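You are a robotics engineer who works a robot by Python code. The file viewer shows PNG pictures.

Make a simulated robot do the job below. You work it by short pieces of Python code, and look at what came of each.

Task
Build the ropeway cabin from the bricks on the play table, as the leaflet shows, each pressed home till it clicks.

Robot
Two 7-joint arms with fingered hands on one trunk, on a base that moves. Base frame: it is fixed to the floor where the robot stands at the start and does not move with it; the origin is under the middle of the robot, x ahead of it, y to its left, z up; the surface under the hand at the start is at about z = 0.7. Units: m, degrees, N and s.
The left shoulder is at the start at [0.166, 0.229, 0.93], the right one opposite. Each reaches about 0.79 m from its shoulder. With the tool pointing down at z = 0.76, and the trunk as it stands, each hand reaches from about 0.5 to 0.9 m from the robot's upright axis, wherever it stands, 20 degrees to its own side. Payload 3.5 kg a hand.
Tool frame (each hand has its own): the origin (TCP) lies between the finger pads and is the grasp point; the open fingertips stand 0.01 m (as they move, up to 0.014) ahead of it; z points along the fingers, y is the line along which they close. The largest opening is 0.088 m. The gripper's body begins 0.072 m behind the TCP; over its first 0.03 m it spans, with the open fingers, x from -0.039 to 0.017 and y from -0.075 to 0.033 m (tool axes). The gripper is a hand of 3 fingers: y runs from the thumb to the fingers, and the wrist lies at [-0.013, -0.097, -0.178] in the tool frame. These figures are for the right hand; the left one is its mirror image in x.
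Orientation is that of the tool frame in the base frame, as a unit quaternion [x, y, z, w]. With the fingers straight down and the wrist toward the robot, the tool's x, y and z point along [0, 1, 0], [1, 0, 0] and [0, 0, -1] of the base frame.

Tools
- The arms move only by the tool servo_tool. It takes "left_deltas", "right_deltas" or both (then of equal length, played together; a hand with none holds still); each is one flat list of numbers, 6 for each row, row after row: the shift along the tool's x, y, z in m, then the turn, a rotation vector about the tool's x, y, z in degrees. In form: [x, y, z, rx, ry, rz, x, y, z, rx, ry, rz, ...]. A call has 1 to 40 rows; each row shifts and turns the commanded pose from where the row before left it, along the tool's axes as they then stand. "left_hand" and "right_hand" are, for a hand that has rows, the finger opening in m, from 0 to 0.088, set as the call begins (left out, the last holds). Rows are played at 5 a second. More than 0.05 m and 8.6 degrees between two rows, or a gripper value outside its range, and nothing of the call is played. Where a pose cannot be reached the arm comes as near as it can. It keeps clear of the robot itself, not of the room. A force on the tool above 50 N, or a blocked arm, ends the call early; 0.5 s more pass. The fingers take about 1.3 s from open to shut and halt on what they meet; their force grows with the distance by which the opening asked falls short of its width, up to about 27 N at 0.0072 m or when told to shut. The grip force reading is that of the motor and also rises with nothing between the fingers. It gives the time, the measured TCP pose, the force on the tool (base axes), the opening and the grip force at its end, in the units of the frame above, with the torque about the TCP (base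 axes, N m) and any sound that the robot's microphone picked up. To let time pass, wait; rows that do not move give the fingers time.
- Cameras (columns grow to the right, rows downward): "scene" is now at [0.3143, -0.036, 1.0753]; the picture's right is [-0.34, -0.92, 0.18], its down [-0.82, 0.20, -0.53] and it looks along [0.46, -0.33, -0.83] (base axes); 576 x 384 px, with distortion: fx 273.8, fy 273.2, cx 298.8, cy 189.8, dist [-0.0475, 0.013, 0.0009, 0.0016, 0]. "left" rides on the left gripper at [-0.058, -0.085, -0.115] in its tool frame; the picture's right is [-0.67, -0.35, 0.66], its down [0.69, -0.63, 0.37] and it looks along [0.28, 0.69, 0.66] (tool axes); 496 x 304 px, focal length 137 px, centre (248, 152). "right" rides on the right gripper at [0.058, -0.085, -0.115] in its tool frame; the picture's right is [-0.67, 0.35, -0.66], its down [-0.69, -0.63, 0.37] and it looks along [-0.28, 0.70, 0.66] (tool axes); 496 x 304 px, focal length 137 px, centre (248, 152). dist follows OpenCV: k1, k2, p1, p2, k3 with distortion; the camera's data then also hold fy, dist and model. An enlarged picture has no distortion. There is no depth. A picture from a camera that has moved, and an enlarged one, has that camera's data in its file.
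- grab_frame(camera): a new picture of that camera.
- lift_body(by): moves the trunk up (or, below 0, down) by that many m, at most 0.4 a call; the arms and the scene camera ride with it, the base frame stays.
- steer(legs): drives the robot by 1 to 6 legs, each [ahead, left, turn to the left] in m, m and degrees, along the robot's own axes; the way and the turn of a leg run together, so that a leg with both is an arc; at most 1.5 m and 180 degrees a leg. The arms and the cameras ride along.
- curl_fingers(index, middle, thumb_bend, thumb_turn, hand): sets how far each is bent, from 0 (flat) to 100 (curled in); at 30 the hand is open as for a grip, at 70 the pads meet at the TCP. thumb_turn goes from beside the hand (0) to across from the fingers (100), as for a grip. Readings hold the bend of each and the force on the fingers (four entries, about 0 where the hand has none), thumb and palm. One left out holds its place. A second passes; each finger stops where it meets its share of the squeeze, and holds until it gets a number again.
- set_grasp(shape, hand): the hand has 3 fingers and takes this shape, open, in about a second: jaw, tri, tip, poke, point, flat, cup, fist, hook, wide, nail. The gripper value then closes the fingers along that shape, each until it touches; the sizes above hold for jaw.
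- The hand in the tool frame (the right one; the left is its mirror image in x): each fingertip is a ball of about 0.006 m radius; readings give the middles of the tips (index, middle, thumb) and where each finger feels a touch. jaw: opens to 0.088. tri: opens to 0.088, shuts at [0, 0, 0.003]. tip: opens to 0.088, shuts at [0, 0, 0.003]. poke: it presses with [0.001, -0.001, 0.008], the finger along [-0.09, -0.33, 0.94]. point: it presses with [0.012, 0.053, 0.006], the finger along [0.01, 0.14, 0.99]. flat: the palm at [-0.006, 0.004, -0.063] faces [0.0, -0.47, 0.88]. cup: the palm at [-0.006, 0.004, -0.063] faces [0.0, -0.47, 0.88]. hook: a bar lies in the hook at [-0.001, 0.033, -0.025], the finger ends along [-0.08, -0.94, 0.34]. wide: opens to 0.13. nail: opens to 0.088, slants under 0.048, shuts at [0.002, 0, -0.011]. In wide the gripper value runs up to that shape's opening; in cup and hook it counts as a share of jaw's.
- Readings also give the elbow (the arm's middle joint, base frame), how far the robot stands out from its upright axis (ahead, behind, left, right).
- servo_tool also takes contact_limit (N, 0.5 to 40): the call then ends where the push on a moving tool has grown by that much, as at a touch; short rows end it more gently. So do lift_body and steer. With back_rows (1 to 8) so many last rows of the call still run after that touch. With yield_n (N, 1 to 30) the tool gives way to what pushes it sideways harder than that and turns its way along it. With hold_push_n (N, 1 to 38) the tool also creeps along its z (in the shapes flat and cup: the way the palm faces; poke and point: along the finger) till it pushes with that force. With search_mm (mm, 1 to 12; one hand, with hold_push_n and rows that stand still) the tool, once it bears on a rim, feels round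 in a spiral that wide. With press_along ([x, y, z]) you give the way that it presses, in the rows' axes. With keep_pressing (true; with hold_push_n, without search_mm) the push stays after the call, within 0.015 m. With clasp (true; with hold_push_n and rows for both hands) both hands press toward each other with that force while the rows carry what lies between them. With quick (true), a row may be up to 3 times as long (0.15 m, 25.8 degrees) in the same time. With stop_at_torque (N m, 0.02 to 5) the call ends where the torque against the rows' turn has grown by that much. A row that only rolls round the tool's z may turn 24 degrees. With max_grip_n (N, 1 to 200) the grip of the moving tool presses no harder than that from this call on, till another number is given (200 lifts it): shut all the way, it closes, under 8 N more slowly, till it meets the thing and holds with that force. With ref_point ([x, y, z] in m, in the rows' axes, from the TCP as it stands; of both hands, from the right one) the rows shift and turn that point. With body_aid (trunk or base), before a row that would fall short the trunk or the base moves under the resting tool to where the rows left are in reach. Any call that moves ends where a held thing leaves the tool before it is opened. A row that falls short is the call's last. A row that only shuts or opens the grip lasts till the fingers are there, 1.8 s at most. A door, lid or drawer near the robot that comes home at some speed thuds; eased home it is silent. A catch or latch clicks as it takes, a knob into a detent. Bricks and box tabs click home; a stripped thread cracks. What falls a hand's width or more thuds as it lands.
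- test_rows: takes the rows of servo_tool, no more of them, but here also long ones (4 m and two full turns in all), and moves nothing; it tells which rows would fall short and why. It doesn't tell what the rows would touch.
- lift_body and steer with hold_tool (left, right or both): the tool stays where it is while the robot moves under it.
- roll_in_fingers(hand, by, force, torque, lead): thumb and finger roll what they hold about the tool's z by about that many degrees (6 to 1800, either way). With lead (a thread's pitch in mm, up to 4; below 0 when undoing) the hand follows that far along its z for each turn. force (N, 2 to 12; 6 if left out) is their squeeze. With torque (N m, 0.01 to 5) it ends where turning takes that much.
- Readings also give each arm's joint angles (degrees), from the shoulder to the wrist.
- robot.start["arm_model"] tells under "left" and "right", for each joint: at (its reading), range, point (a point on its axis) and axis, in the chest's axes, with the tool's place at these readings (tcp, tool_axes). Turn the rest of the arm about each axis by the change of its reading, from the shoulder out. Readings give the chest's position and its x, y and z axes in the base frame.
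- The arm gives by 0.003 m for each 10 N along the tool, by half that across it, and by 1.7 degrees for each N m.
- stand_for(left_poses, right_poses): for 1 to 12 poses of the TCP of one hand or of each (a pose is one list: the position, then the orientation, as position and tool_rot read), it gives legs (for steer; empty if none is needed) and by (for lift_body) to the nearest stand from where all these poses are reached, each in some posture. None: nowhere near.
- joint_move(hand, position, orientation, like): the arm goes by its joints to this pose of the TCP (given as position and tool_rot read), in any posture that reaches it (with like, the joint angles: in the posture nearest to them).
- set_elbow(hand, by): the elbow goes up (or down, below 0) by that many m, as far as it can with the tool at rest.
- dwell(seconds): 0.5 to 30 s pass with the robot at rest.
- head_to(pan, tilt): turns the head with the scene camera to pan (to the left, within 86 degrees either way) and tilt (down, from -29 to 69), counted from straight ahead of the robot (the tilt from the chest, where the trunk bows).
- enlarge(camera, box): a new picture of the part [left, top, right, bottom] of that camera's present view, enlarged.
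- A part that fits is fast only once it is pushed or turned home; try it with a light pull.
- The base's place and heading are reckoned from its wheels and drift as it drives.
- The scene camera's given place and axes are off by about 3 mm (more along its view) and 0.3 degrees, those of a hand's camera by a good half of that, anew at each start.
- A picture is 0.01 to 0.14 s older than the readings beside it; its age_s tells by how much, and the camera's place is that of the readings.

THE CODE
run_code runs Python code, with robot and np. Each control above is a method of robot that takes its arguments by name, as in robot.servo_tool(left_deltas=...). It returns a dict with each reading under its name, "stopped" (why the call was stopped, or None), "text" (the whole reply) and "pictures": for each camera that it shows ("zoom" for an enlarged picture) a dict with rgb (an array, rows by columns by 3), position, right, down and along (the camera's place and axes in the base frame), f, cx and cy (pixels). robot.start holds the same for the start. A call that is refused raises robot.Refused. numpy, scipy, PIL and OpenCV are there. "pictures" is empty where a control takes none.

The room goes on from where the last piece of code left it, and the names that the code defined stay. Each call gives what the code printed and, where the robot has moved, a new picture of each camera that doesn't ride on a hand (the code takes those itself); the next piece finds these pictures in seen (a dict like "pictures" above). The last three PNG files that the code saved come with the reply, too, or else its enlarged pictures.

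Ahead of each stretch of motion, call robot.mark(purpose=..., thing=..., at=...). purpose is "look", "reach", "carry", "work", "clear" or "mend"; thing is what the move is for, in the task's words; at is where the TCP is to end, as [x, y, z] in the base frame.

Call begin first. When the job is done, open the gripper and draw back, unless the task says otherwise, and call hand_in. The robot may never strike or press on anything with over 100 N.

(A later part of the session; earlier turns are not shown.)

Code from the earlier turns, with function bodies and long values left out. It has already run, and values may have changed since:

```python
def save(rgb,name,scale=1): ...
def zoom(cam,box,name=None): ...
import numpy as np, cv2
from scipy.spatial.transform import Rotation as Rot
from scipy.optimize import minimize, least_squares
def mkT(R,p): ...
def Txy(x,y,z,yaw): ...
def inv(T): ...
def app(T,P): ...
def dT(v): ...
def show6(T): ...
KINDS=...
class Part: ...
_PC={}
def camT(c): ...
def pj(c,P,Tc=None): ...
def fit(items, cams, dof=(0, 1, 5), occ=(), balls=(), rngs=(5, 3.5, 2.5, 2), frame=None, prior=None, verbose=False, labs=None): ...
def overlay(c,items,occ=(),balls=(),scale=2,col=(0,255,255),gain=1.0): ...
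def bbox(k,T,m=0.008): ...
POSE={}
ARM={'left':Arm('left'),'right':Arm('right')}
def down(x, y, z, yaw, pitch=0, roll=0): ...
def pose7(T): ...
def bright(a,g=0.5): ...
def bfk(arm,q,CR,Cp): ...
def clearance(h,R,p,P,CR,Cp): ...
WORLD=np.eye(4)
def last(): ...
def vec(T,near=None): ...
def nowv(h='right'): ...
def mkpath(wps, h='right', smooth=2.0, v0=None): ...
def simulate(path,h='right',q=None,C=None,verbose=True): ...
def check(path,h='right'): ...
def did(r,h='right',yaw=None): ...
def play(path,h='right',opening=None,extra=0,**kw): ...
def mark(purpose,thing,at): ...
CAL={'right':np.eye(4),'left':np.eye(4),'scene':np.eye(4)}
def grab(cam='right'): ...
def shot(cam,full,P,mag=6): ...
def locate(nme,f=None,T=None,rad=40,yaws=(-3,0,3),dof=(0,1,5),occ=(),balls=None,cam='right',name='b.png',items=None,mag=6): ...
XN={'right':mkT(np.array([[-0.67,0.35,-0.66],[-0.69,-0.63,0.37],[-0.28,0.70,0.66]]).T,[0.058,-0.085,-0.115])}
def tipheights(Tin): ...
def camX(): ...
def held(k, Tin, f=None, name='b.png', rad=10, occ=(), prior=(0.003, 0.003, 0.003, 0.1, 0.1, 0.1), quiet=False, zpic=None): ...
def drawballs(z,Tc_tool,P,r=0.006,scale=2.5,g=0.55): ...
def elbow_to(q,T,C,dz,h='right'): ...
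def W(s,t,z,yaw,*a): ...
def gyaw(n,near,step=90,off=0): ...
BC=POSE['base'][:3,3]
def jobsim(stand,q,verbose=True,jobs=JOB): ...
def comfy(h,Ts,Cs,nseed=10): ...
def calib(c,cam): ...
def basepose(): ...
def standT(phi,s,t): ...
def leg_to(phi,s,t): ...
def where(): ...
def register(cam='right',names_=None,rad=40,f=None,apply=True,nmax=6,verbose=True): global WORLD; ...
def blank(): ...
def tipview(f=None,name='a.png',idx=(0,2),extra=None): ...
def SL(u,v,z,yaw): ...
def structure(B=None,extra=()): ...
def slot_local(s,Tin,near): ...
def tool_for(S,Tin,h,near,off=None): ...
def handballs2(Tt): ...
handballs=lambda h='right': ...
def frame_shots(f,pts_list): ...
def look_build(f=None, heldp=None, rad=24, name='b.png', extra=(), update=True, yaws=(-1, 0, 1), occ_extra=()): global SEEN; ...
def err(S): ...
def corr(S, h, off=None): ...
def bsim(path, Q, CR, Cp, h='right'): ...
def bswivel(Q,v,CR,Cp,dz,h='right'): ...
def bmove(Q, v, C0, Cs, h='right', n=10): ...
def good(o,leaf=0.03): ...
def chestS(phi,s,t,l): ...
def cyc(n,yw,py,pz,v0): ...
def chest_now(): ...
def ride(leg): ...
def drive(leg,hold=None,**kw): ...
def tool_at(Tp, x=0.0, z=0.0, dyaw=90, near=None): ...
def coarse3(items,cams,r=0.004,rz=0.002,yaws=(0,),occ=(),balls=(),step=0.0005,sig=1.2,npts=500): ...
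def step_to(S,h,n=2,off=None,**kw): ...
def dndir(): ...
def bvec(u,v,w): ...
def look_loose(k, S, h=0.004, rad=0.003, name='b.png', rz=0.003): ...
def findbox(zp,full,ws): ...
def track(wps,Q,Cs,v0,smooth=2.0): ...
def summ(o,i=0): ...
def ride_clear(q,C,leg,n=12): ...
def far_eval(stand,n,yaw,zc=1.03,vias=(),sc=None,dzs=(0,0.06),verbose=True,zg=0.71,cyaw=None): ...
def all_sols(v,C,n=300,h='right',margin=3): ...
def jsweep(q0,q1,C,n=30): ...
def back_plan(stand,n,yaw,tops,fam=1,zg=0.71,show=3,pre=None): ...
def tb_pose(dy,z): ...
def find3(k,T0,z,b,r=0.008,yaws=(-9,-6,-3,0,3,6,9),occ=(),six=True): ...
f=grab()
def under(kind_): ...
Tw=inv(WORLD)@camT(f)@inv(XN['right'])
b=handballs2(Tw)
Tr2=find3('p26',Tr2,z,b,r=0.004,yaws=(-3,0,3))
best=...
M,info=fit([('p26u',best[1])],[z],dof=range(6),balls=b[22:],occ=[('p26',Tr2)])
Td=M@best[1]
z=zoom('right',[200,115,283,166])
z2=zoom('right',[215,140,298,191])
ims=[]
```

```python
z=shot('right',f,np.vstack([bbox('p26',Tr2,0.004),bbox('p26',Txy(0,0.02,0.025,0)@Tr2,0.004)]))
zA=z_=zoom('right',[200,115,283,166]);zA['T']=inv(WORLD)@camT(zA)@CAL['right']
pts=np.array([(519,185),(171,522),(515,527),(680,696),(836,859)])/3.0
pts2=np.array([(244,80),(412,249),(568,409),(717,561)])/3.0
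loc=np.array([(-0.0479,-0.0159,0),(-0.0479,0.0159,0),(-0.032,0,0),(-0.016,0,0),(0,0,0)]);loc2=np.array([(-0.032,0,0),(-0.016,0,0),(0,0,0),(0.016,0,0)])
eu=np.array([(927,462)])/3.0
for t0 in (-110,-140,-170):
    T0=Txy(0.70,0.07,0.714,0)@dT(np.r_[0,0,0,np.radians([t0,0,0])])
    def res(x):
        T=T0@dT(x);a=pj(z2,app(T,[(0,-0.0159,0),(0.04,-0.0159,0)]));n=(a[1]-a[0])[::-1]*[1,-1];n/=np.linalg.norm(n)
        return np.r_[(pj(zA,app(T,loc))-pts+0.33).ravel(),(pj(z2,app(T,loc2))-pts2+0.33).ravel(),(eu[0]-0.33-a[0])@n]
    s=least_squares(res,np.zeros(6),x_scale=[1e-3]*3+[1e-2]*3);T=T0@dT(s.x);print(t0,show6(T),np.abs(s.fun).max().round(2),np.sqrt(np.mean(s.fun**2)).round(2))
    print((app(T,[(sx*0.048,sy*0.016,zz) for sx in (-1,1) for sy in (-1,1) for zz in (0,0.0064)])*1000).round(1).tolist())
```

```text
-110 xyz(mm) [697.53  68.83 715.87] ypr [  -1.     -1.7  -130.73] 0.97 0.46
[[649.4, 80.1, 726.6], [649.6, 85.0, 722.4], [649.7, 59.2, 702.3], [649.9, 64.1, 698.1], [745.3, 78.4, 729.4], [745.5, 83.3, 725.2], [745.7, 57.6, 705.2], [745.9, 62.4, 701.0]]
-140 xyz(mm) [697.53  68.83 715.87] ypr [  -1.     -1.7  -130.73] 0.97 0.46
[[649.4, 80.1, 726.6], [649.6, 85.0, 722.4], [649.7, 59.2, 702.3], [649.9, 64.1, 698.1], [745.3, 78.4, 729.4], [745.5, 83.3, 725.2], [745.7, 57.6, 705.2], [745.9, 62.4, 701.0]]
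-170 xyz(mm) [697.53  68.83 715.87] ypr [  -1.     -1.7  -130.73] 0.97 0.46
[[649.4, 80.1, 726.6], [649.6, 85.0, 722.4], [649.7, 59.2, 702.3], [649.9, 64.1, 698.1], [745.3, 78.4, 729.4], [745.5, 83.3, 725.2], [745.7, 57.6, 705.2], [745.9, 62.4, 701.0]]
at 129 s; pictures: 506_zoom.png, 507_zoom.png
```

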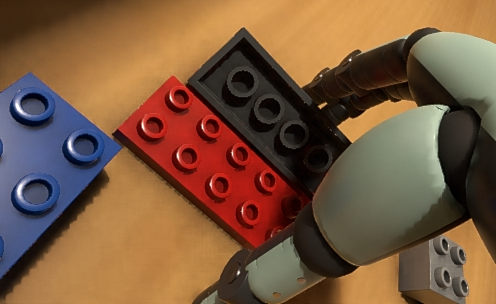

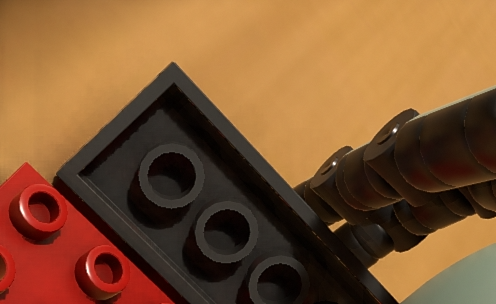

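```python
Td=T;POSE['red26B']=Tr2
v=vec(Tw,90);vn=nowv();print(v)
yw=90.0;g=np.array([0.6975,0.0605,0.7262,yw,0,0]);g[:3]-=down(0,0,0,yw)[:3,:3]@[-0.002,0,0]
d=g-v;d[4:]=0;print(d)
fy=[0,0.15,0.4,0.65,0.9,1,1,1];fz=[0.1,0.4,0.75,1,1,1,1,1]
p=[vn+d*np.array([a,a,c,a,0,0]) for a,c in zip(fy,fz)]
r=play(p,opening=0.0,max_grip_n=12)
f=grab();z=zoom('right',[170,110,310,215]);save(bright(z['rgb'],0.6),'a.png',2)
```

```text
[ 6.98708345e-01  4.22580590e-02  7.21672155e-01  9.17361165e+01
 -2.58719581e-01 -3.79977240e-01]
[-0.00320835  0.01824194  0.00452785 -1.73611653  0.          0.        ]
t=133.5 stop=None | tcp [695.7  61.9 725.4] ypr [89.98  0.23 -0.12] | F [0.2, -0.4, -0.9] M [-0.01, 0.0, -0.04] | open 0.0075 grip 12.1 ff [6.0, 4.6, 0.0, 0.0, 10.8, 0.1]
   q [34.2, 109.8, -101.3, 91.1, 34.0, 43.0, 23.9] elbow [0.5819, -0.0538, 1.1649] clear [0.077, 0.071, 0.258] chest [0.0642, 0.0761, 1.0981] tips [[0.0042, 0.018, 0.0028], [-0.0105, 0.0132, 0.0032], [0.0009, -0.0019, 0.002]]
   * left_mean force : [-0.16, -0.02, -0.09]
   * right_mean force : [-0.25, -0.12, 0.04]
   * right_touch : [[0.0053, 0.0135, 0.002], [-0.0096, 0.0107, 0.0029], [0.0003, 0.0012, 0.0025]]
   * right joints allow a turn about the tool's z of : [70.0, -250.0]
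at 133 s; pictures: scene, a.png
```

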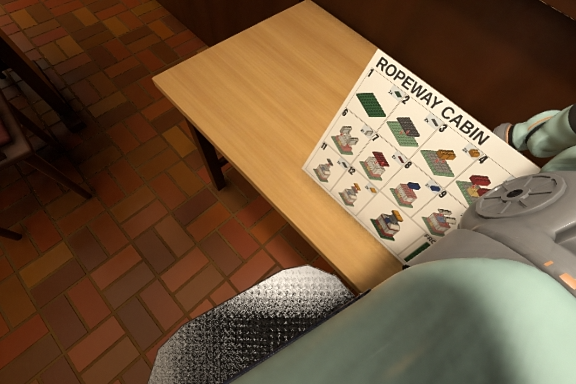

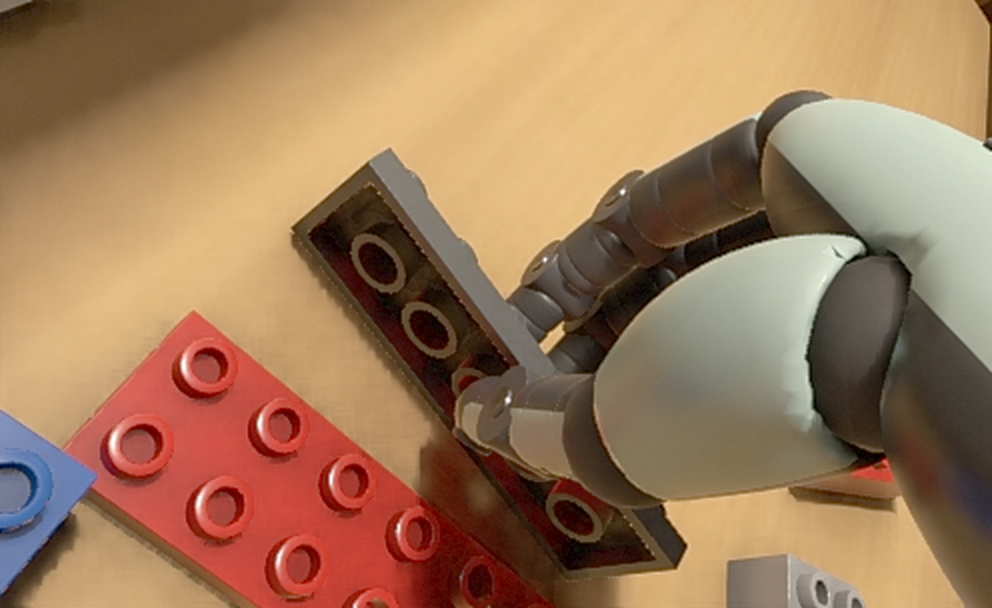

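```python
def under(kind_):
    pt=Part(kind_);nx,ny=KINDS[kind_][:2];P=[];D=[]
    for i in range(nx-1):
        x=(i-(nx-2)/2)*0.016
        for r_ in (0.0065,0.0048):
            for t in np.arange(20)*2*np.pi/20: P.append([x+r_*np.cos(t),r_*np.sin(t),-0.0001]);D.append([-np.sin(t),np.cos(t),0])
    pt.P=np.vstack([pt.P,P]);pt.D=np.vstack([pt.D,D]);pt.L=np.r_[np.where(pt.L==1,0,pt.L),np.zeros(len(P),int)];return pt
Tw=inv(WORLD)@camT(f)@inv(XN['right']);b=handballs2(Tw)
z['T']=inv(WORLD)@camT(z)@CAL['right']
pts=np.array([(370,163),(291,229),(389,148),(378,262),(429,329),(576,518),(677,568),(566,578),(687,546)])/2.0-0.25
loc=np.array([(-0.0479,-0.0159,0),(-0.0479,0.0159,0),(-0.0479,-0.0159,0.0064),(-0.032,0,0),(-0.016,0,0),(0.032,0,0),(0.0479,-0.0159,0),(0.0479,0.0159,0),(0.0479,-0.0159,0.0064)])
T0=Txy(0.697,0.064,0.716,-14)@dT(np.r_[0,0,0,np.radians([-90,0,0])])
s=least_squares(lambda x:(pj(z,app(T0@dT(x),loc))-pts).ravel(),np.zeros(6),x_scale=[1e-3]*3+[1e-2]*3);T=T0@dT(s.x);print(show6(T),np.abs(s.fun).max())
M,info=fit([('p26u',T)],[z],dof=range(6),balls=b[22:],rngs=(3,2.5,2));Td=M@T;print(show6(Td),info)
print((app(Td,[(sx*0.048,sy*0.016,zz) for sx in (-1,1) for sy in (-1,1) for zz in (0,0.0064)])*1000).round(1).tolist())
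Tin=inv(Tw)@Td;print(show6(Tin));tipheights(Tin);print((app(inv(Tin),np.array(last()['right_touch']))*1000).round(1))
save(overlay(z,[('p26u',Td)],(),b[22:],gain=1.8)['rgb'],'a.png')
```

```text
xyz(mm) [694.49  63.39 719.54] ypr [-1.177e+01 -3.000e-02 -8.824e+01] 1.5321838368323029
xyz(mm) [694.22  63.37 719.43] ypr [-12.    -0.15 -88.56] {'n': 259, 'frac': 0.93, 'rms': 0.47, 'x': array([-0.24, -0.03, -0.15, -0.34, -0.05, -0.23]), 'sd': array([0.1 , 0.44, 0.56, 0.35, 0.46, 0.45])}
[[647.1, 73.0, 735.3], [648.5, 79.2, 735.5], [647.4, 73.7, 703.3], [648.7, 80.0, 703.5], [741.0, 53.0, 735.6], [742.4, 59.3, 735.7], [741.3, 53.8, 703.6], [742.6, 60.0, 703.7]]
xyz(mm) [1.34 1.84 8.62] ypr [-1.6806e+02 -3.0000e-02  9.1480e+01]
tips in part frame (mm) [[-6.1, -5.4, 15.4], [9.2, -5.1, 13.7], [1.2, -6.7, -3.4]]
[[-6.3 -6.3 10.8]
 [ 8.9 -5.4 11.1]
 [ 1.1 -6.1 -0.3]]
at 133 s; pictures: a.png
```

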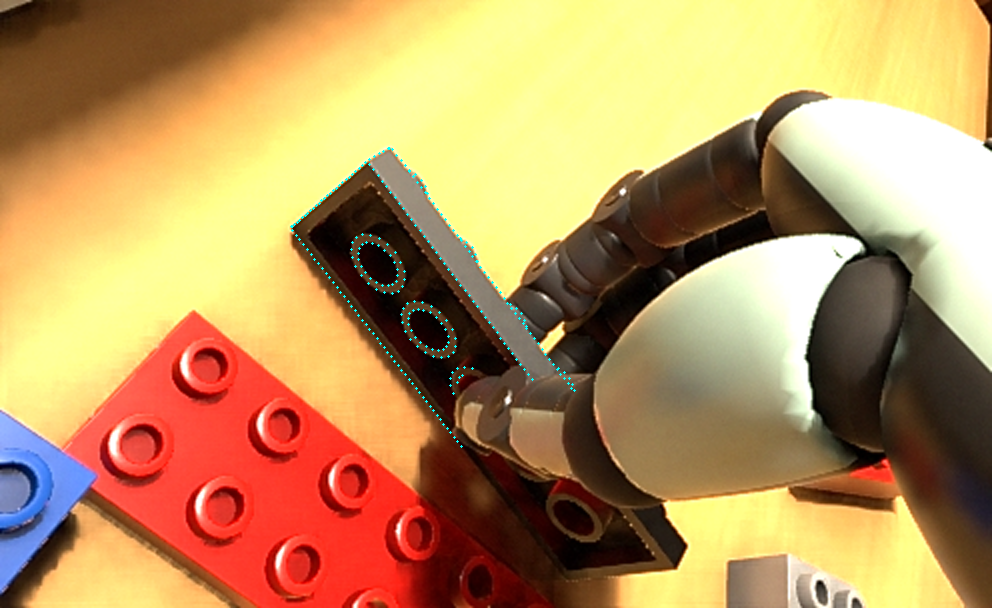

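```python
def Rx(a): return Rot.from_euler('x',a,degrees=True).as_matrix()
def lay_pose(lam,up=0.0,dv=0.0,B=None):
    l=np.radians(lam);R=Rx(-(90-lam));Bp=np.array([0,0.0287+0.0066*np.sin(l)**2+dv,0.0064+0.004-0.0066*np.sin(l)*np.cos(l)+up])
    return mkT(R,Bp-R@[0,0.0159,0])
TinE=Tin.copy();lam=27
vL=vec(POSE['base']@lay_pose(lam)@inv(TinE),20);print(vL)
C0,q0=chest_now()
for stand in [(30,-0.353,0.347),(30,-0.40,0.33),(30,-0.43,0.32),(20,-0.39,0.36),(20,-0.42,0.36),(10,-0.38,0.38),(10,-0.41,0.38)]:
    leg=leg_to(*stand);C=ride(leg)@C0;out=[]
    for v in (vL,vL+[0,0,0.05,0,0,0],(BC[0],BC[1],0.72,12,0,0),(BC[0],BC[1],0.75,12,0,0),(BC[0],BC[1],0.73,102,0,0),tuple(POSE['yelA'][:2,3])+(0.712,70,0,0)):
        q,a,P=all_sols(v,C,n=60)
        out.append('-' if not len(q) else '%.0f(%d)'%(np.median(q[:,3]),len(q)))
    print(stand,np.round(leg,3),out)
vn=nowv()
for zt in (0.80,0.85,0.90,0.95):
    p=mkpath([(vn[0],vn[1],zt,vn[3])]);s=simulate(p,verbose=False)
    for stand in [(30,-0.40,0.33),(20,-0.39,0.36)]:
        leg=leg_to(*stand);print(zt,stand,s['leaf'].min().round(3),s['Q'][-1].round(0),ride_clear(s['Q'][-1],C0,leg),np.round(vec(ride(leg)@down(*p[-1])),3)[:4])
```

```text
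[  0.41845258  -0.19852862   0.72902183  22.34843228 -25.03200927
  -5.1388611 ]
(30, -0.353, 0.347) [-2.0000e-01  1.0000e-03 -4.5134e+01] ['129(24)', '137(27)', '130(19)', '133(16)', '108(42)', '106(51)']
(30, -0.4, 0.33) [-2.4300e-01  2.9000e-02 -4.5134e+01] ['121(21)', '129(29)', '121(20)', '125(26)', '96(54)', '97(47)']
(30, -0.43, 0.32) [ -0.27    0.047 -45.134] ['116(31)', '124(32)', '115(23)', '119(33)', '88(48)', '90(52)']
(20, -0.39, 0.36) [-2.1800e-01  2.1000e-02 -5.5134e+01] ['118(28)', '126(25)', '117(23)', '121(25)', '91(49)', '92(57)']
(20, -0.42, 0.36) [-2.3900e-01  4.4000e-02 -5.5134e+01] ['113(28)', '120(33)', '111(21)', '115(27)', '82(49)', '84(48)']
(10, -0.38, 0.38) [-2.0000e-01  1.0000e-02 -6.5134e+01] ['114(25)', '121(34)', '112(20)', '115(18)', '83(42)', '86(52)']
(10, -0.41, 0.38) [-2.2400e-01  3.2000e-02 -6.5134e+01] ['108(34)', '115(28)', '106(18)', '110(26)', '74(49)', '77(52)']
0.8 (30, -0.4, 0.33) 0.08 [ 35. 122. -97.  98.  22.  44.  36.] [0.067 0.146 0.029] [ 0.332 -0.551  0.8   44.842]
0.8 (20, -0.39, 0.36) 0.08 [ 35. 122. -97.  98.  22.  44.  36.] [0.071 0.146 0.029] [ 0.261 -0.596  0.8   34.842]
0.85 (30, -0.4, 0.33) 0.072 [ 33. 130. -92. 101.  15.  47.  43.] [0.05  0.17  0.029] [ 0.332 -0.551  0.85  44.842]
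0.85 (20, -0.39, 0.36) 0.072 [ 33. 130. -92. 101.  15.  47.  43.] [0.055 0.17  0.029] [ 0.261 -0.596  0.85  34.842]
0.9 (30, -0.4, 0.33) 0.072 [ 31. 137. -88. 102.  10.  52.  48.] [0.063 0.17  0.029] [ 0.332 -0.551  0.9   44.842]
0.9 (20, -0.39, 0.36) 0.072 [ 31. 137. -88. 102.  10.  52.  48.] [0.067 0.17  0.029] [ 0.261 -0.596  0.9   34.842]
0.95 (30, -0.4, 0.33) 0.072 [ 30. 143. -85. 102.   6.  59.  52.] [0.091 0.17  0.029] [ 0.332 -0.551  0.95  44.842]
0.95 (20, -0.39, 0.36) 0.072 [ 30. 143. -85. 102.   6.  59.  52.] [0.099 0.17  0.029] [ 0.261 -0.596  0.95  34.842]
at 133 s; pictures: none, as the robot has not moved
```

```python
PST=(30,-0.39,0.335)
leg=leg_to(*PST);M=ride(leg);C=M@C0
vn=nowv();p1=mkpath([(vn[0],vn[1],0.76,vn[3]),(vn[0],vn[1]+0.01,0.80,vn[3])]);s=simulate(p1);q1=s['Q'][-1];print(ride_clear(q1,C0,leg))
v1=vec(M@down(*p1[-1]),45);print(v1)
vpre=vL+[0,0,0.03,0,0,0]
o,p=track([(0.40,-0.35,0.80,30),vpre,vL],q1[None],C[None],v1);print('rows',summ(o))
q,a,P=all_sols(vpre,C,n=300,margin=8)
Cs=np.repeat(C[None],len(q),0);bc=(BC[0],BC[1])
o,p=track([vL,vpre,bc+(0.745,12),bc+(0.72,12),bc+(0.77,12),tuple(POSE['yelA'][:2,3])+(0.76,70),tuple(POSE['yelA'][:2,3])+(0.712,70),bc+(0.77,102),bc+(0.725,102)],q,Cs,vpre)
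ok=good(o);dq=np.abs(q-q1).max(1)
for i in np.argsort(np.where(ok,dq,999))[:8]: print(ok[i],q[i].round(0),'elb',P[i,3].round(2),summ(o,i),'\n    ',jsweep(q1,q[i],C)[0])
```

```text
sim: rows 4 ikerr 0.0002 leaf 0.080@0 table/wall 0.081 self 0.246 jointmargin 25(j2) q_end [ 35. 122. -96.  99.  21.  42.  39.] elbow [ 0.554 -0.066  1.217]
[0.066 0.146 0.029]
[ 0.34972087 -0.53965036  0.8        44.84186675  0.          0.        ]
rows err 0.001 leaf 0.066 self 0.216 wall 0.063 mar 7 j4 13 jump 34 q [  81.   72. -128.  124.   -0.  -86.  158.] elbow z 1.08
True [ -4.  31.  -4. 127.  16. -57.  42.] elb [ 0.06 -0.45  0.83] err 0.000 leaf 0.049 self 0.125 wall 0.071 mar 48 j4 16 jump 13 q [  19.   45.   -3.   97.  110. -100.  -34.] elbow z 0.88 
     sweep leaf -0.006 table 0.015 self 0.148 zmin 0.669 maxtilt 27 dq [-40. -91.  92.  28.  -5. -99.   3.]
True [ -4.  30.  -4. 127.  16. -57.  41.] elb [ 0.05 -0.45  0.83] err 0.000 leaf 0.049 self 0.123 wall 0.071 mar 47 j4 16 jump 13 q [  19.   45.   -2.   97.  110. -101.  -34.] elbow z 0.87 
     sweep leaf -0.007 table 0.015 self 0.146 zmin 0.669 maxtilt 27 dq [-40. -92.  92.  28.  -5. -99.   2.]
True [ -4.  28.  -2. 127.  17. -57.  38.] elb [ 0.05 -0.44  0.82] err 0.000 leaf 0.049 self 0.114 wall 0.071 mar 44 j4 16 jump 14 q [  18.   43.   -1.   97.  110. -104.  -33.] elbow z 0.87 
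     sweep leaf -0.010 table 0.015 self 0.138 zmin 0.670 maxtilt 28 dq [-40. -94.  93.  28.  -4. -99.  -1.]
True [ -5.  25.  -0. 127.  19. -57.  33.] elb [ 0.04 -0.43  0.82] err 0.000 leaf 0.049 self 0.098 wall 0.071 mar 40 j4 16 jump 14 q [  19.   39.    3.   97.  109. -109.  -32.] elbow z 0.86 
     sweep leaf -0.011 table 0.016 self 0.125 zmin 0.670 maxtilt 29 dq [-40. -97.  95.  29.  -2. -99.  -6.]
True [ -3.  40.  -9. 127.  12. -57.  55.] elb [ 0.08 -0.48  0.86] err 0.000 leaf 0.049 self 0.164 wall 0.071 mar 49 j4 16 jump 15 q [ 20.  54. -12.  97. 113. -88. -38.] elbow z 0.91 
     sweep leaf 0.016 table 0.014 self 0.178 zmin 0.668 maxtilt 26 dq [ -39.  -82.   86.   29.   -9. -100.   16.]
True [ -3.  42. -10. 127.  11. -57.  57.] elb [ 0.09 -0.48  0.86] err 0.000 leaf 0.049 self 0.169 wall 0.071 mar 48 j4 16 jump 15 q [ 20.  55. -13.  97. 113. -87. -38.] elbow z 0.91 
     sweep leaf 0.018 table 0.014 self 0.182 zmin 0.668 maxtilt 26 dq [ -38.  -80.   85.   29.  -10. -100.   18.]
True [ -3.  42. -10. 127.  11. -58.  57.] elb [ 0.09 -0.48  0.86] err 0.000 leaf 0.049 self 0.169 wall 0.071 mar 48 j4 16 jump 15 q [ 20.  55. -13.  97. 113. -86. -39.] elbow z 0.91 
     sweep leaf 0.018 table 0.014 self 0.182 zmin 0.668 maxtilt 26 dq [ -38.  -80.   85.   29.  -10. -100.   18.]
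True [ -2.  44. -12. 127.  10. -58.  61.] elb [ 0.09 -0.49  0.87] err 0.000 leaf 0.049 self 0.179 wall 0.071 mar 48 j4 16 jump 17 q [ 21.  57. -16.  97. 114. -83. -40.] elbow z 0.92 
     sweep leaf 0.023 table 0.014 self 0.190 zmin 0.668 maxtilt 25 dq [ -38.  -78.   83.   29.  -11. -100.   22.]
at 133 s; pictures: none, as the robot has not moved
```

```python
def jsw(q0,q1,C,n=30):
    Q=q0+(q1-q0)*np.linspace(0,1,n)[:,None];CR=np.repeat(C[None,:3,:3],n,0);Cp=np.repeat(C[None,:3,3],n,0)
    R,p,P,A=bfk(ARM['right'],Q,CR,Cp);a,b,c=clearance('right',R,p,P,CR,Cp)
    e=(p[-1]-p[0]);t=np.clip((p-p[0])@e/(e@e+1e-9),0,1);dev=np.linalg.norm(p-p[0]-t[:,None]*e,axis=1).max()
    return dict(leaf=a.min(),tab=b.min(),self=c.min(),zmin=p[:,2].min(),dip=min(p[0,2],p[-1,2])-p[:,2].min(),dev=dev,tilt=np.degrees(np.arccos(-R[:,2,2])).max(),dq=np.abs(q1-q0).max(),len=np.linalg.norm(np.diff(p,axis=0),axis=1).sum(),p=p)
def sj(d): return ' '.join('%s %.3f'%(k,v) for k,v in d.items() if k!='p')
for zt in (0.83,0.88,0.93):
    p1=mkpath([(vn[0],vn[1],0.76,vn[3]),(vn[0],vn[1]+0.01,zt,vn[3])]);s=simulate(p1,verbose=False);q1=s['Q'][-1]
    for tgt in [(0.42,-0.22,0.80,22,-25,-5),(0.42,-0.26,0.82,22,-15,-3),(0.42,-0.30,0.84,25,0,0),(0.42,-0.30,0.80,25,-10,0)]:
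        q,a,P=all_sols(tgt,C,n=150,margin=8);m=q[:,5]<0;q=q[m];P=P[m]
        Cs=np.repeat(C[None],len(q),0);o,p=track([vpre,vL,vpre,bc+(0.745,12),bc+(0.72,12),bc+(0.77,12),tuple(POSE['yelA'][:2,3])+(0.76,70),tuple(POSE['yelA'][:2,3])+(0.712,70),bc+(0.77,102),bc+(0.725,102)],q,Cs,tgt)
        ok=good(o)
        res=[(jsw(q1,q[i],C),i) for i in np.where(ok)[0]]
        res=[(d,i) for d,i in res if d['leaf']>0.05]
        if not res: print(zt,tgt,'none');continue
        d,i=min(res,key=lambda x:x[0]['dip']+0.1*x[0]['len']);print(zt,tgt,q[i].round(0),sj(d))
```

```text
0.83 (0.42, -0.22, 0.8, 22, -25, -5) [ -2.  62. -13. 133.  15. -62.  76.] leaf 0.063 tab 0.053 self 0.215 zmin 0.706 dip 0.094 dev 0.106 tilt 25.463 dq 105.526 len 0.456
0.83 (0.42, -0.26, 0.82, 22, -15, -3) [ -7.  78.  -4. 133.  35. -59.  78.] leaf 0.109 tab 0.089 self 0.240 zmin 0.743 dip 0.077 dev 0.080 tilt 15.290 dq 103.168 len 0.375
0.83 (0.42, -0.3, 0.84, 25, 0, 0) [-16.  92.  10. 126.  70. -52.  59.] leaf 0.153 tab 0.132 self 0.240 zmin 0.785 dip 0.045 dev 0.063 tilt 4.471 dq 102.619 len 0.310
0.83 (0.42, -0.3, 0.8, 25, -10, 0) [-17.  83.   3. 126.  43. -43.  66.] leaf 0.146 tab 0.095 self 0.240 zmin 0.749 dip 0.051 dev 0.057 tilt 10.000 dq 95.439 len 0.323
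0.88 (0.42, -0.22, 0.8, 22, -25, -5) [ -2.  62. -13. 133.  15. -62.  76.] leaf 0.066 tab 0.072 self 0.215 zmin 0.726 dip 0.074 dev 0.095 tilt 25.463 dq 110.060 len 0.454
0.88 (0.42, -0.26, 0.82, 22, -15, -3) [ -7.  77.  -4. 133.  36. -59.  77.] leaf 0.108 tab 0.109 self 0.229 zmin 0.763 dip 0.057 dev 0.069 tilt 15.291 dq 107.972 len 0.376
0.88 (0.42, -0.3, 0.84, 25, 0, 0) [-13.  85.  11. 126.  73. -59.  56.] leaf 0.144 tab 0.147 self 0.229 zmin 0.801 dip 0.039 dev 0.061 tilt 7.091 dq 107.792 len 0.333
0.88 (0.42, -0.3, 0.8, 25, -10, 0) [-17.  86.   1. 126.  39. -40.  71.] leaf 0.150 tab 0.115 self 0.229 zmin 0.769 dip 0.031 dev 0.042 tilt 10.001 dq 88.909 len 0.316
0.93 (0.42, -0.22, 0.8, 22, -25, -5) [ -2.  61. -13. 133.  15. -62.  76.] leaf 0.067 tab 0.087 self 0.215 zmin 0.741 dip 0.059 dev 0.088 tilt 25.463 dq 116.257 len 0.462
0.93 (0.42, -0.26, 0.82, 22, -15, -3) [ -7.  77.  -4. 133.  36. -60.  77.] leaf 0.108 tab 0.125 self 0.217 zmin 0.778 dip 0.042 dev 0.062 tilt 15.290 dq 114.485 len 0.385
0.93 (0.42, -0.3, 0.84, 25, 0, 0) [-17.  94.  10. 126.  69. -50.  60.] leaf 0.150 tab 0.169 self 0.217 zmin 0.822 dip 0.018 dev 0.054 tilt 7.329 dq 105.102 len 0.326
0.93 (0.42, -0.3, 0.8, 25, -10, 0) [-15.  67.   9. 126.  54. -54.  49.] leaf 0.119 tab 0.123 self 0.217 zmin 0.778 dip 0.022 dev 0.044 tilt 12.713 dq 108.526 len 0.386
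at 133 s; pictures: none, as the robot has not moved
```

```python
mark('carry','second dark 2x6 plate',vL)
p1=mkpath([(vn[0],vn[1],0.76,vn[3]),(vn[0],vn[1]+0.01,0.88,vn[3])]);s=check(p1)
r=play(p1)
f=grab();save(f['rgb'],'a.png',2)
Tin,z=held('p26u',TinE,f);tipheights(Tin)
T,z=locate('red26B',f,rad=25,name=None,balls=());POSE['red26B']=T
C,q=chest_now();leg=leg_to(*PST);print(leg,ride_clear(q,C,leg))
```

```text
sim: rows 6 ikerr 0.0002 leaf 0.072@3 table/wall 0.081 self 0.229 jointmargin 13(j2) q_end [ 32. 134. -88. 102.  12.  48.  49.] elbow [ 0.518 -0.071  1.268]
test: every row is in reach
t=135.2 stop=None | tcp [695.7  70.4 881.1] ypr [89.86 -0.   -0.11] | F [0.7, 0.2, -1.2] M [-0.01, -0.03, 0.0] | open 0.0068 grip 12.8 ff [5.8, 5.2, 0.0, 0.1, 11.2, 0.0]
   q [32.4, 134.0, -88.8, 102.6, 12.3, 48.4, 47.8] elbow [0.5171, -0.0765, 1.2733] clear [0.074, 0.171, 0.229] chest [0.0645, 0.0752, 1.0987] tips [[0.0038, 0.0159, 0.0032], [-0.0105, 0.0132, 0.0032], [0.0002, -0.0029, 0.0022]]
   * right_touch : [[0.0058, 0.0128, 0.0039], [-0.0087, 0.0101, 0.0025], [0.0, 0.0015, 0.0022]]
   * right joints allow a turn about the tool's z of : [140.0, -360.0]
held p26u xyz(mm) [1.22 1.77 8.68] ypr [-169.41    0.22   91.29] sd [0.08 0.35 0.45 0.25 0.37 0.34] frac 0.98 rms 0.49
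tips in part frame (mm) [[-5.1, -5.2, 13.5], [9.4, -5.1, 13.5], [1.9, -6.6, -4.3]]
red26B score 0.64 xyz(mm) [693.27  28.49 700.  ] ypr [-179.97    0.      0.  ] shift [ 1.  -9.7  0. ] frac 0.89 rms 0.68 
   6dof xyz(mm) [693.21  28.13 700.38] ypr [179.93   0.28   2.07] sd [0.07 0.07 0.38 0.42 0.35 0.08] 0.68
[-0.23289811534338234, 0.023649922911689762, -45.13440774080331] [0.053 0.171 0.029]
at 135 s; pictures: scene, a.png, b.png
```

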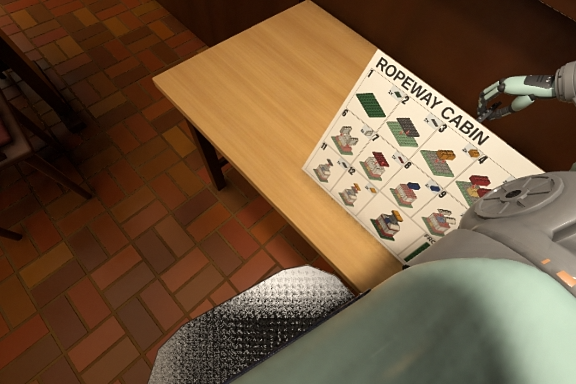

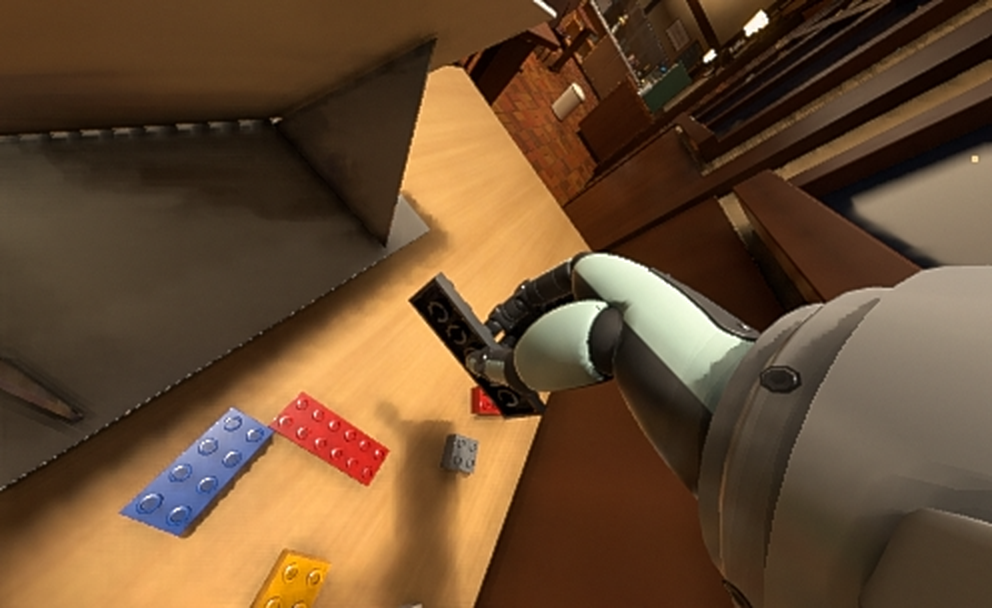

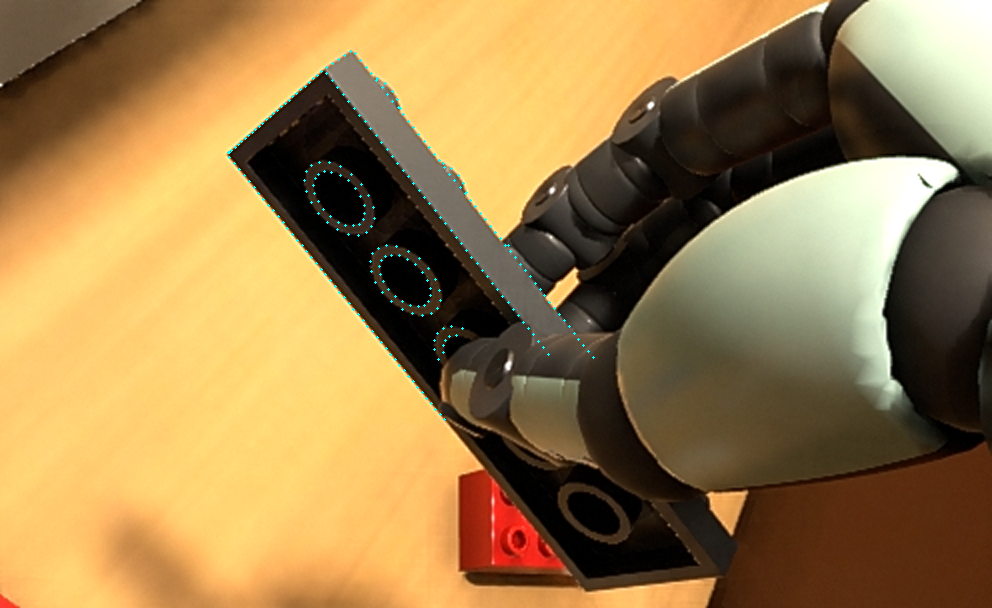

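```python
TinE=Tin.copy()
r=drive(leg)
f=grab();register(f=f)
C,q1=chest_now();tgt=(0.42,-0.30,0.82,25,-10,0)
q,a,P=all_sols(tgt,C,n=150,margin=8);i=np.abs(q-[-16,82,3,127,42,-46,69]).sum(1).argmin();d=jsw(q1,q[i],C);print(q[i].round(0),sj(d))
if d['zmin']>0.775 and d['leaf']>0.06:
    p7=pose7(WORLD@down(*tgt))
    r=did(robot.joint_move(hand='right',position=p7[:3],orientation=p7[3:],like=[float(x) for x in q[i]]),'right',25)
    f=grab();save(f['rgb'],'a.png',2)
    look_build(f,heldp=('p26u',TinE),rad=0.008)
```

```text
t=138.1 stop=None | tcp [ 358.4 -535.9  881.4] ypr [45.87 -0.21  0.09] | F [0.4, 0.2, -0.2] M [-0.02, 0.01, 0.02] | open 0.0071 grip 12.4 ff [5.4, 6.0, 0.1, 0.0, 11.5, 0.0]
   q [32.5, 134.0, -88.8, 102.6, 12.3, 48.5, 47.8] elbow [0.1278, -0.5157, 1.2706] clear [0.395, 0.461, 0.229] chest [-0.0935, -0.0888, 1.0987] tips [[0.0038, 0.0159, 0.0032], [-0.0092, 0.0135, 0.0031], [0.0001, -0.003, 0.0023]]
   * right_touch : [[0.0057, 0.0133, 0.0014], [-0.0094, 0.0111, 0.0025], [-0.0005, 0.0014, 0.0019]]
   stand [31.334 -0.392  0.331]
reg [('win2', 0.82, 0.89, [2.0, 3.9], 0.7), ('win1', 0.93, 0.93, [1.3, 3.4], 0.48), ('yelA', 0.82, 0.92, [0.8, 4.2], 0.5), ('slopeA', 0.78, 0.81, [1.0, 5.2], 0.6), ('red26A', 0.78, 0.86, [-0.1, 5.8], 0.24), ('tileA', 1.05, 0.98, [-0.9, 4.6], 0.7)]
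shift mm [0.7 4.6] yaw 0.42 resid 1.1
[-20.  81.   9. 129.  48. -47.  64.] leaf 0.135 tab 0.121 self 0.229 zmin 0.775 dip 0.045 dev 0.051 tilt 9.999 dq 97.878 len 0.344
t=140.6 stop=None | tcp [ 422.7 -299.4  819.5] ypr [25.21 -9.78  0.23] | F [-0.5, 0.2, 0.2] M [0.05, -0.03, -0.03] | open 0.0053 grip 11.6 ff [4.8, 5.3, 0.1, 0.0, 10.1, 0.1]
   q [-20.7, 81.1, 9.3, 128.6, 47.8, -46.2, 63.5] elbow [0.1345, -0.5734, 1.055] clear [0.162, 0.165, 0.261] chest [-0.0919, -0.0886, 1.0987] tips [[0.0034, 0.0153, 0.0028], [-0.0092, 0.0135, 0.0031], [0.0003, -0.0027, 0.003]]
   * right_touch : [[0.0063, 0.0121, 0.0021], [-0.0093, 0.0108, 0.0024], [0.0005, 0.001, 0.0038]]
held p26u xyz(mm) [1.3  1.28 8.86] ypr [-172.21   -2.16   93.34] sd [0.35 0.12 0.35 0.26 0.21 0.3 ] frac 0.94 rms 0.47
build score 0.92 xyz(mm) [ 398.44 -201.37  700.26] ypr [-7.82e+01 -2.00e-02 -1.90e-01] moved [-2.3 -0.9  0.3] sd [0.04 0.04 0.1  0.07 0.07 0.03] frac 0.91 rms 0.42
at 141 s; pictures: scene, a.png, b.png
```

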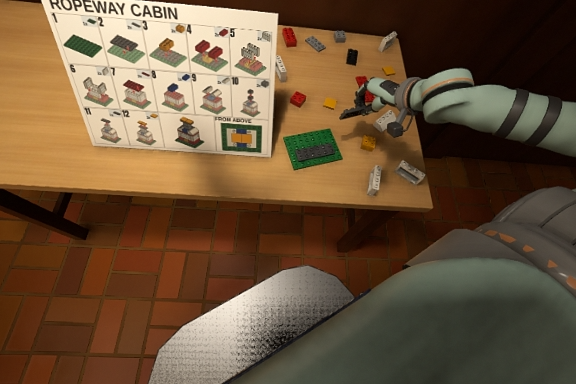

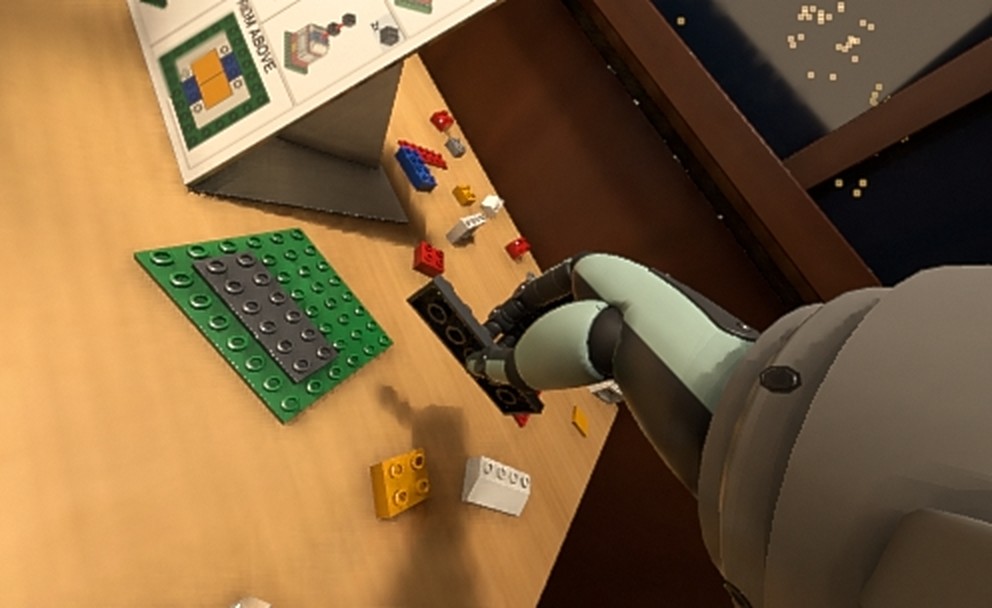

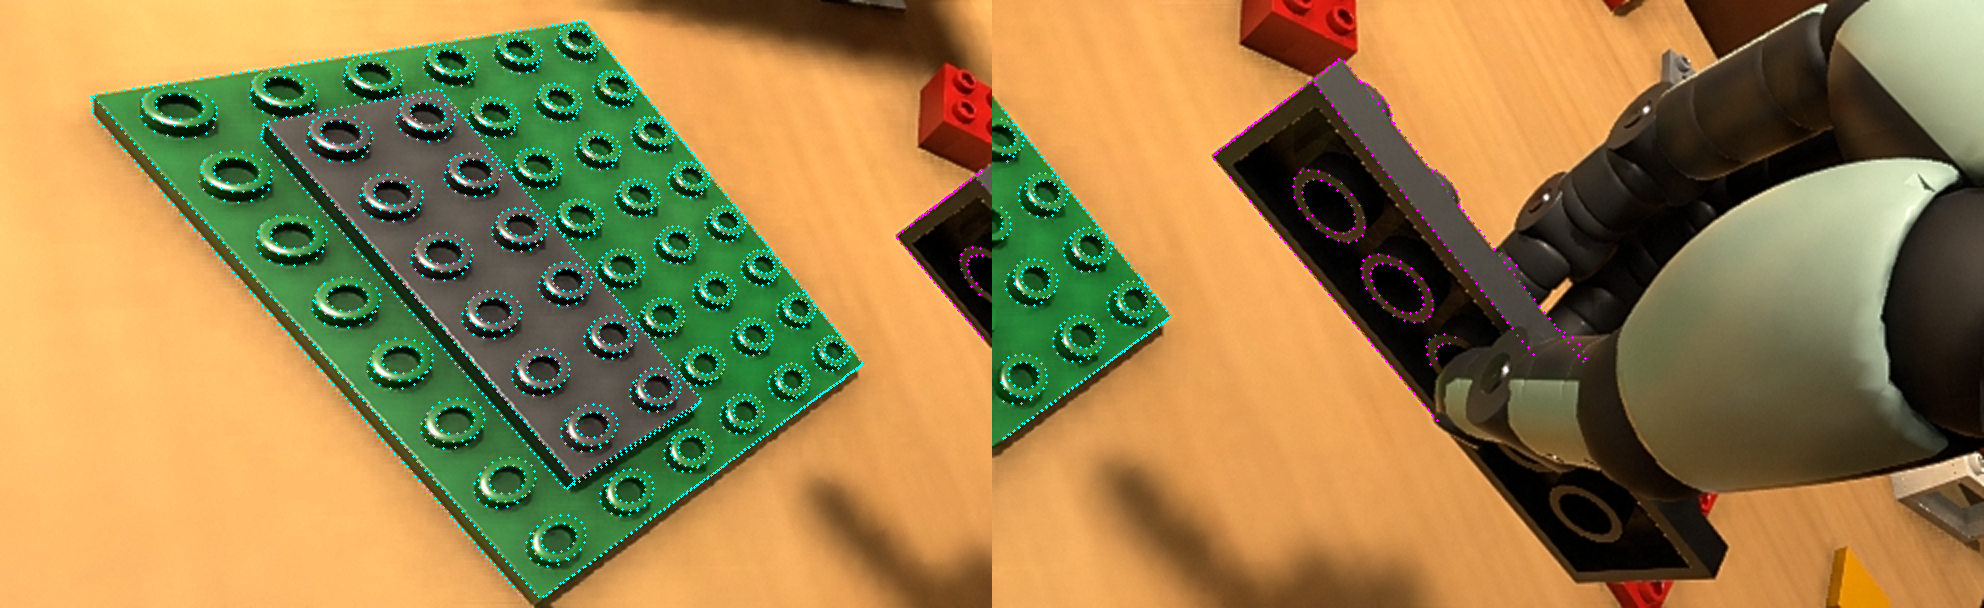

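```python
def heldE(f,Tin,name='a.png'):
    Tw=inv(WORLD)@camT(f)@inv(XN['right']);b=handballs2(Tw)[22:]
    b=[(p_,r_*0.85) for p_,r_ in b]
    z=shot('right',f,bbox('p26',Tw@Tin,0.004));T=Tw@Tin
    M,info=fit([('p26u',T)],[z],dof=range(6),balls=b,prior=(.003,.003,.003,.1,.1,.1),rngs=(5,4,3,2.5,2));T=M@T
    Tin=inv(Tw)@T;print('held',show6(Tin),info['sd'],info['frac'],info['rms'])
    if name: save(overlay(z,[('p26u',T)],(),b,gain=1.6)['rgb'],name)
    return Tin
TinE=heldE(f,SEEN['Tin']);tipheights(TinE)
vL=vec(POSE['base']@lay_pose(lam)@inv(TinE),20);print(vL)
p=mkpath([vL+[0,-0.01,0.05,0,3,0],tuple(vL+[0,0,0.010,0,0,0])+(0.02,)]);s=check(p)
if s['ok']:
    r=play(p)
    f=grab();look_build(f,heldp=('p26u',TinE),rad=0.005);TinE=SEEN['Tin']=heldE(f,SEEN['Tin']);err(lay_pose(lam))
```

```text
held xyz(mm) [1.28 1.32 8.92] ypr [-172.27   -2.22   93.35] [0.28 0.09 0.29 0.23 0.19 0.23] 0.93 0.52
tips in part frame (mm) [[-4.2, -5.2, 13.9], [8.5, -5.4, 13.8], [1.3, -6.2, -3.5]]
[  0.4164783   -0.19873027   0.72965769  18.00447934 -23.22140191
  -5.11564802]
sim: rows 7 ikerr 0.0001 leaf 0.066@6 table/wall 0.076 self 0.197 jointmargin 11(j4) q_end [  0.  49. -21. 126.   4. -65.  77.] elbow [ 0.123 -0.498  0.882]
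test: every row is in reach
t=142.4 stop=None | tcp [ 412.4 -198.7  740.3] ypr [ 17.71 -23.14  -5.32] | F [0.7, 0.3, -0.2] M [0.01, -0.02, 0.02] | open 0.0052 grip 12.2 ff [4.3, 5.6, 0.0, 0.1, 9.9, 0.1]
   q [-0.4, 46.6, -19.5, 126.2, 3.8, -65.4, 74.8] elbow [0.1102, -0.4891, 0.8771] clear [0.066, 0.076, 0.194] chest [-0.0936, -0.0897, 1.0982] tips [[0.0046, 0.0134, 0.0035], [-0.0092, 0.0135, 0.0031], [0.0016, -0.0025, 0.0026]]
   * right_touch : [[0.0058, 0.0122, 0.0004], [-0.0093, 0.0103, 0.0025], [0.0004, 0.0006, 0.0016]]
   * right joints allow a turn about the tool's z of : [80.0, -70.0]
held p26u xyz(mm) [2.05 2.19 8.8 ] ypr [-170.58   -6.57   95.03] sd [0.53 0.12 0.29 0.3  0.24 0.54] frac 0.92 rms 0.64
build score 0.88 xyz(mm) [ 399.61 -200.9   700.33] ypr [-78.28  -0.     0.14] moved [1.2 0.5 0.3] sd [0.07 0.02 0.06 0.05 0.05 0.04] frac 0.89 rms 0.59
held xyz(mm) [2.26 2.03 8.5 ] ypr [-171.37   -7.49   95.38] [0.38 0.07 0.21 0.19 0.21 0.28] 0.87 0.47
off slot: u -1.94 v -4.22 up 11.57 mm | tilt about u 2.12 about v 5.00 yaw 0.99 deg
at 142 s; pictures: scene, b.png, a.png
```

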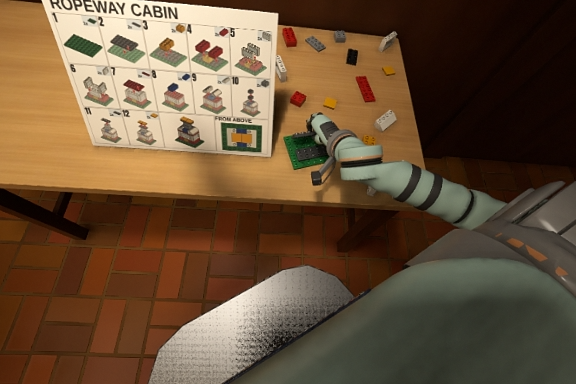

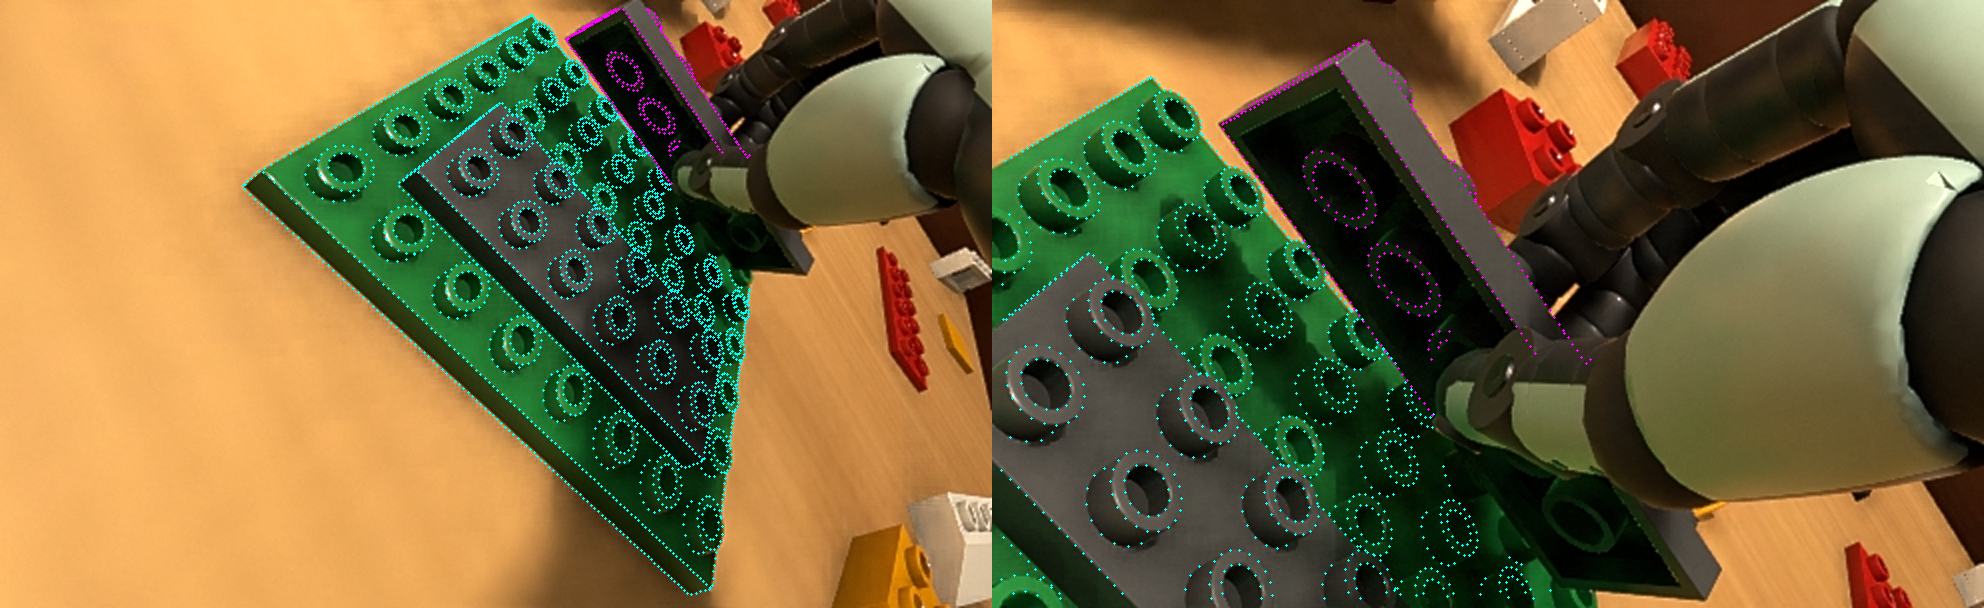

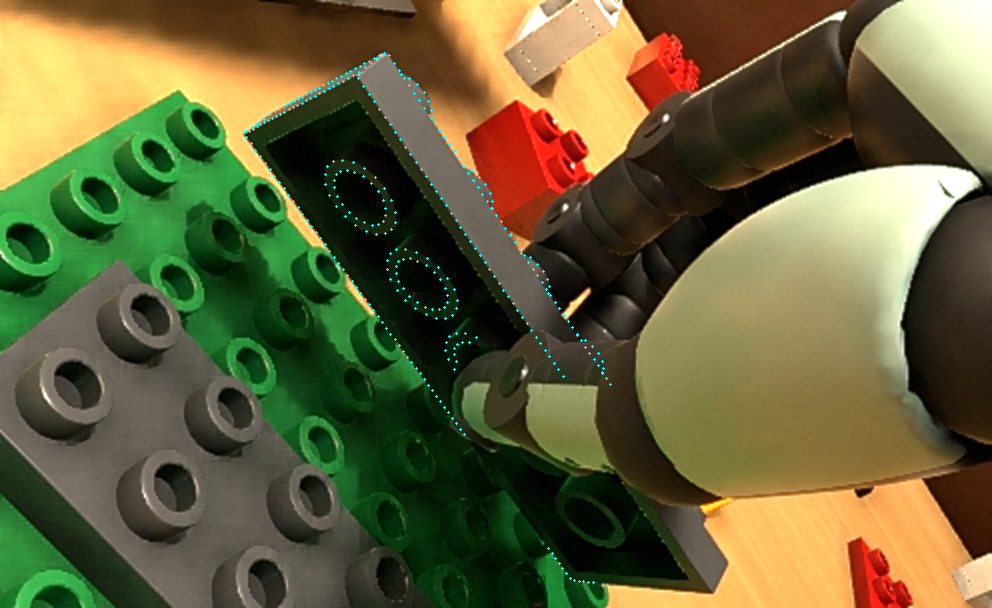

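```python
f=grab();Tw=inv(WORLD)@camT(f)@inv(XN['right'])
z=shot('right',f,bbox('p26',Tw@TinE,0.004));save(bright(z['rgb'],0.45),'a.png',3)
P=app(Tw@TinE,[(-0.0479,-0.0159,0),(-0.0479,0.0159,0),(-0.0479,-0.0159,0.0064),(0.0479,-0.0159,0),(0.0479,0.0159,0),(0.0479,-0.0159,0.0064),(-0.032,0,0),(-0.016,0,0),(0.032,0,0)]);print(((pj(z,P)+.5)*3-.5).round(0).tolist())
```

```text
[[533.0, 111.0], [365.0, 200.0], [580.0, 77.0], [1069.0, 890.0], [857.0, 870.0], [1094.0, 841.0], [540.0, 296.0], [633.0, 426.0], [882.0, 775.0]]
at 142 s; pictures: a.png
```

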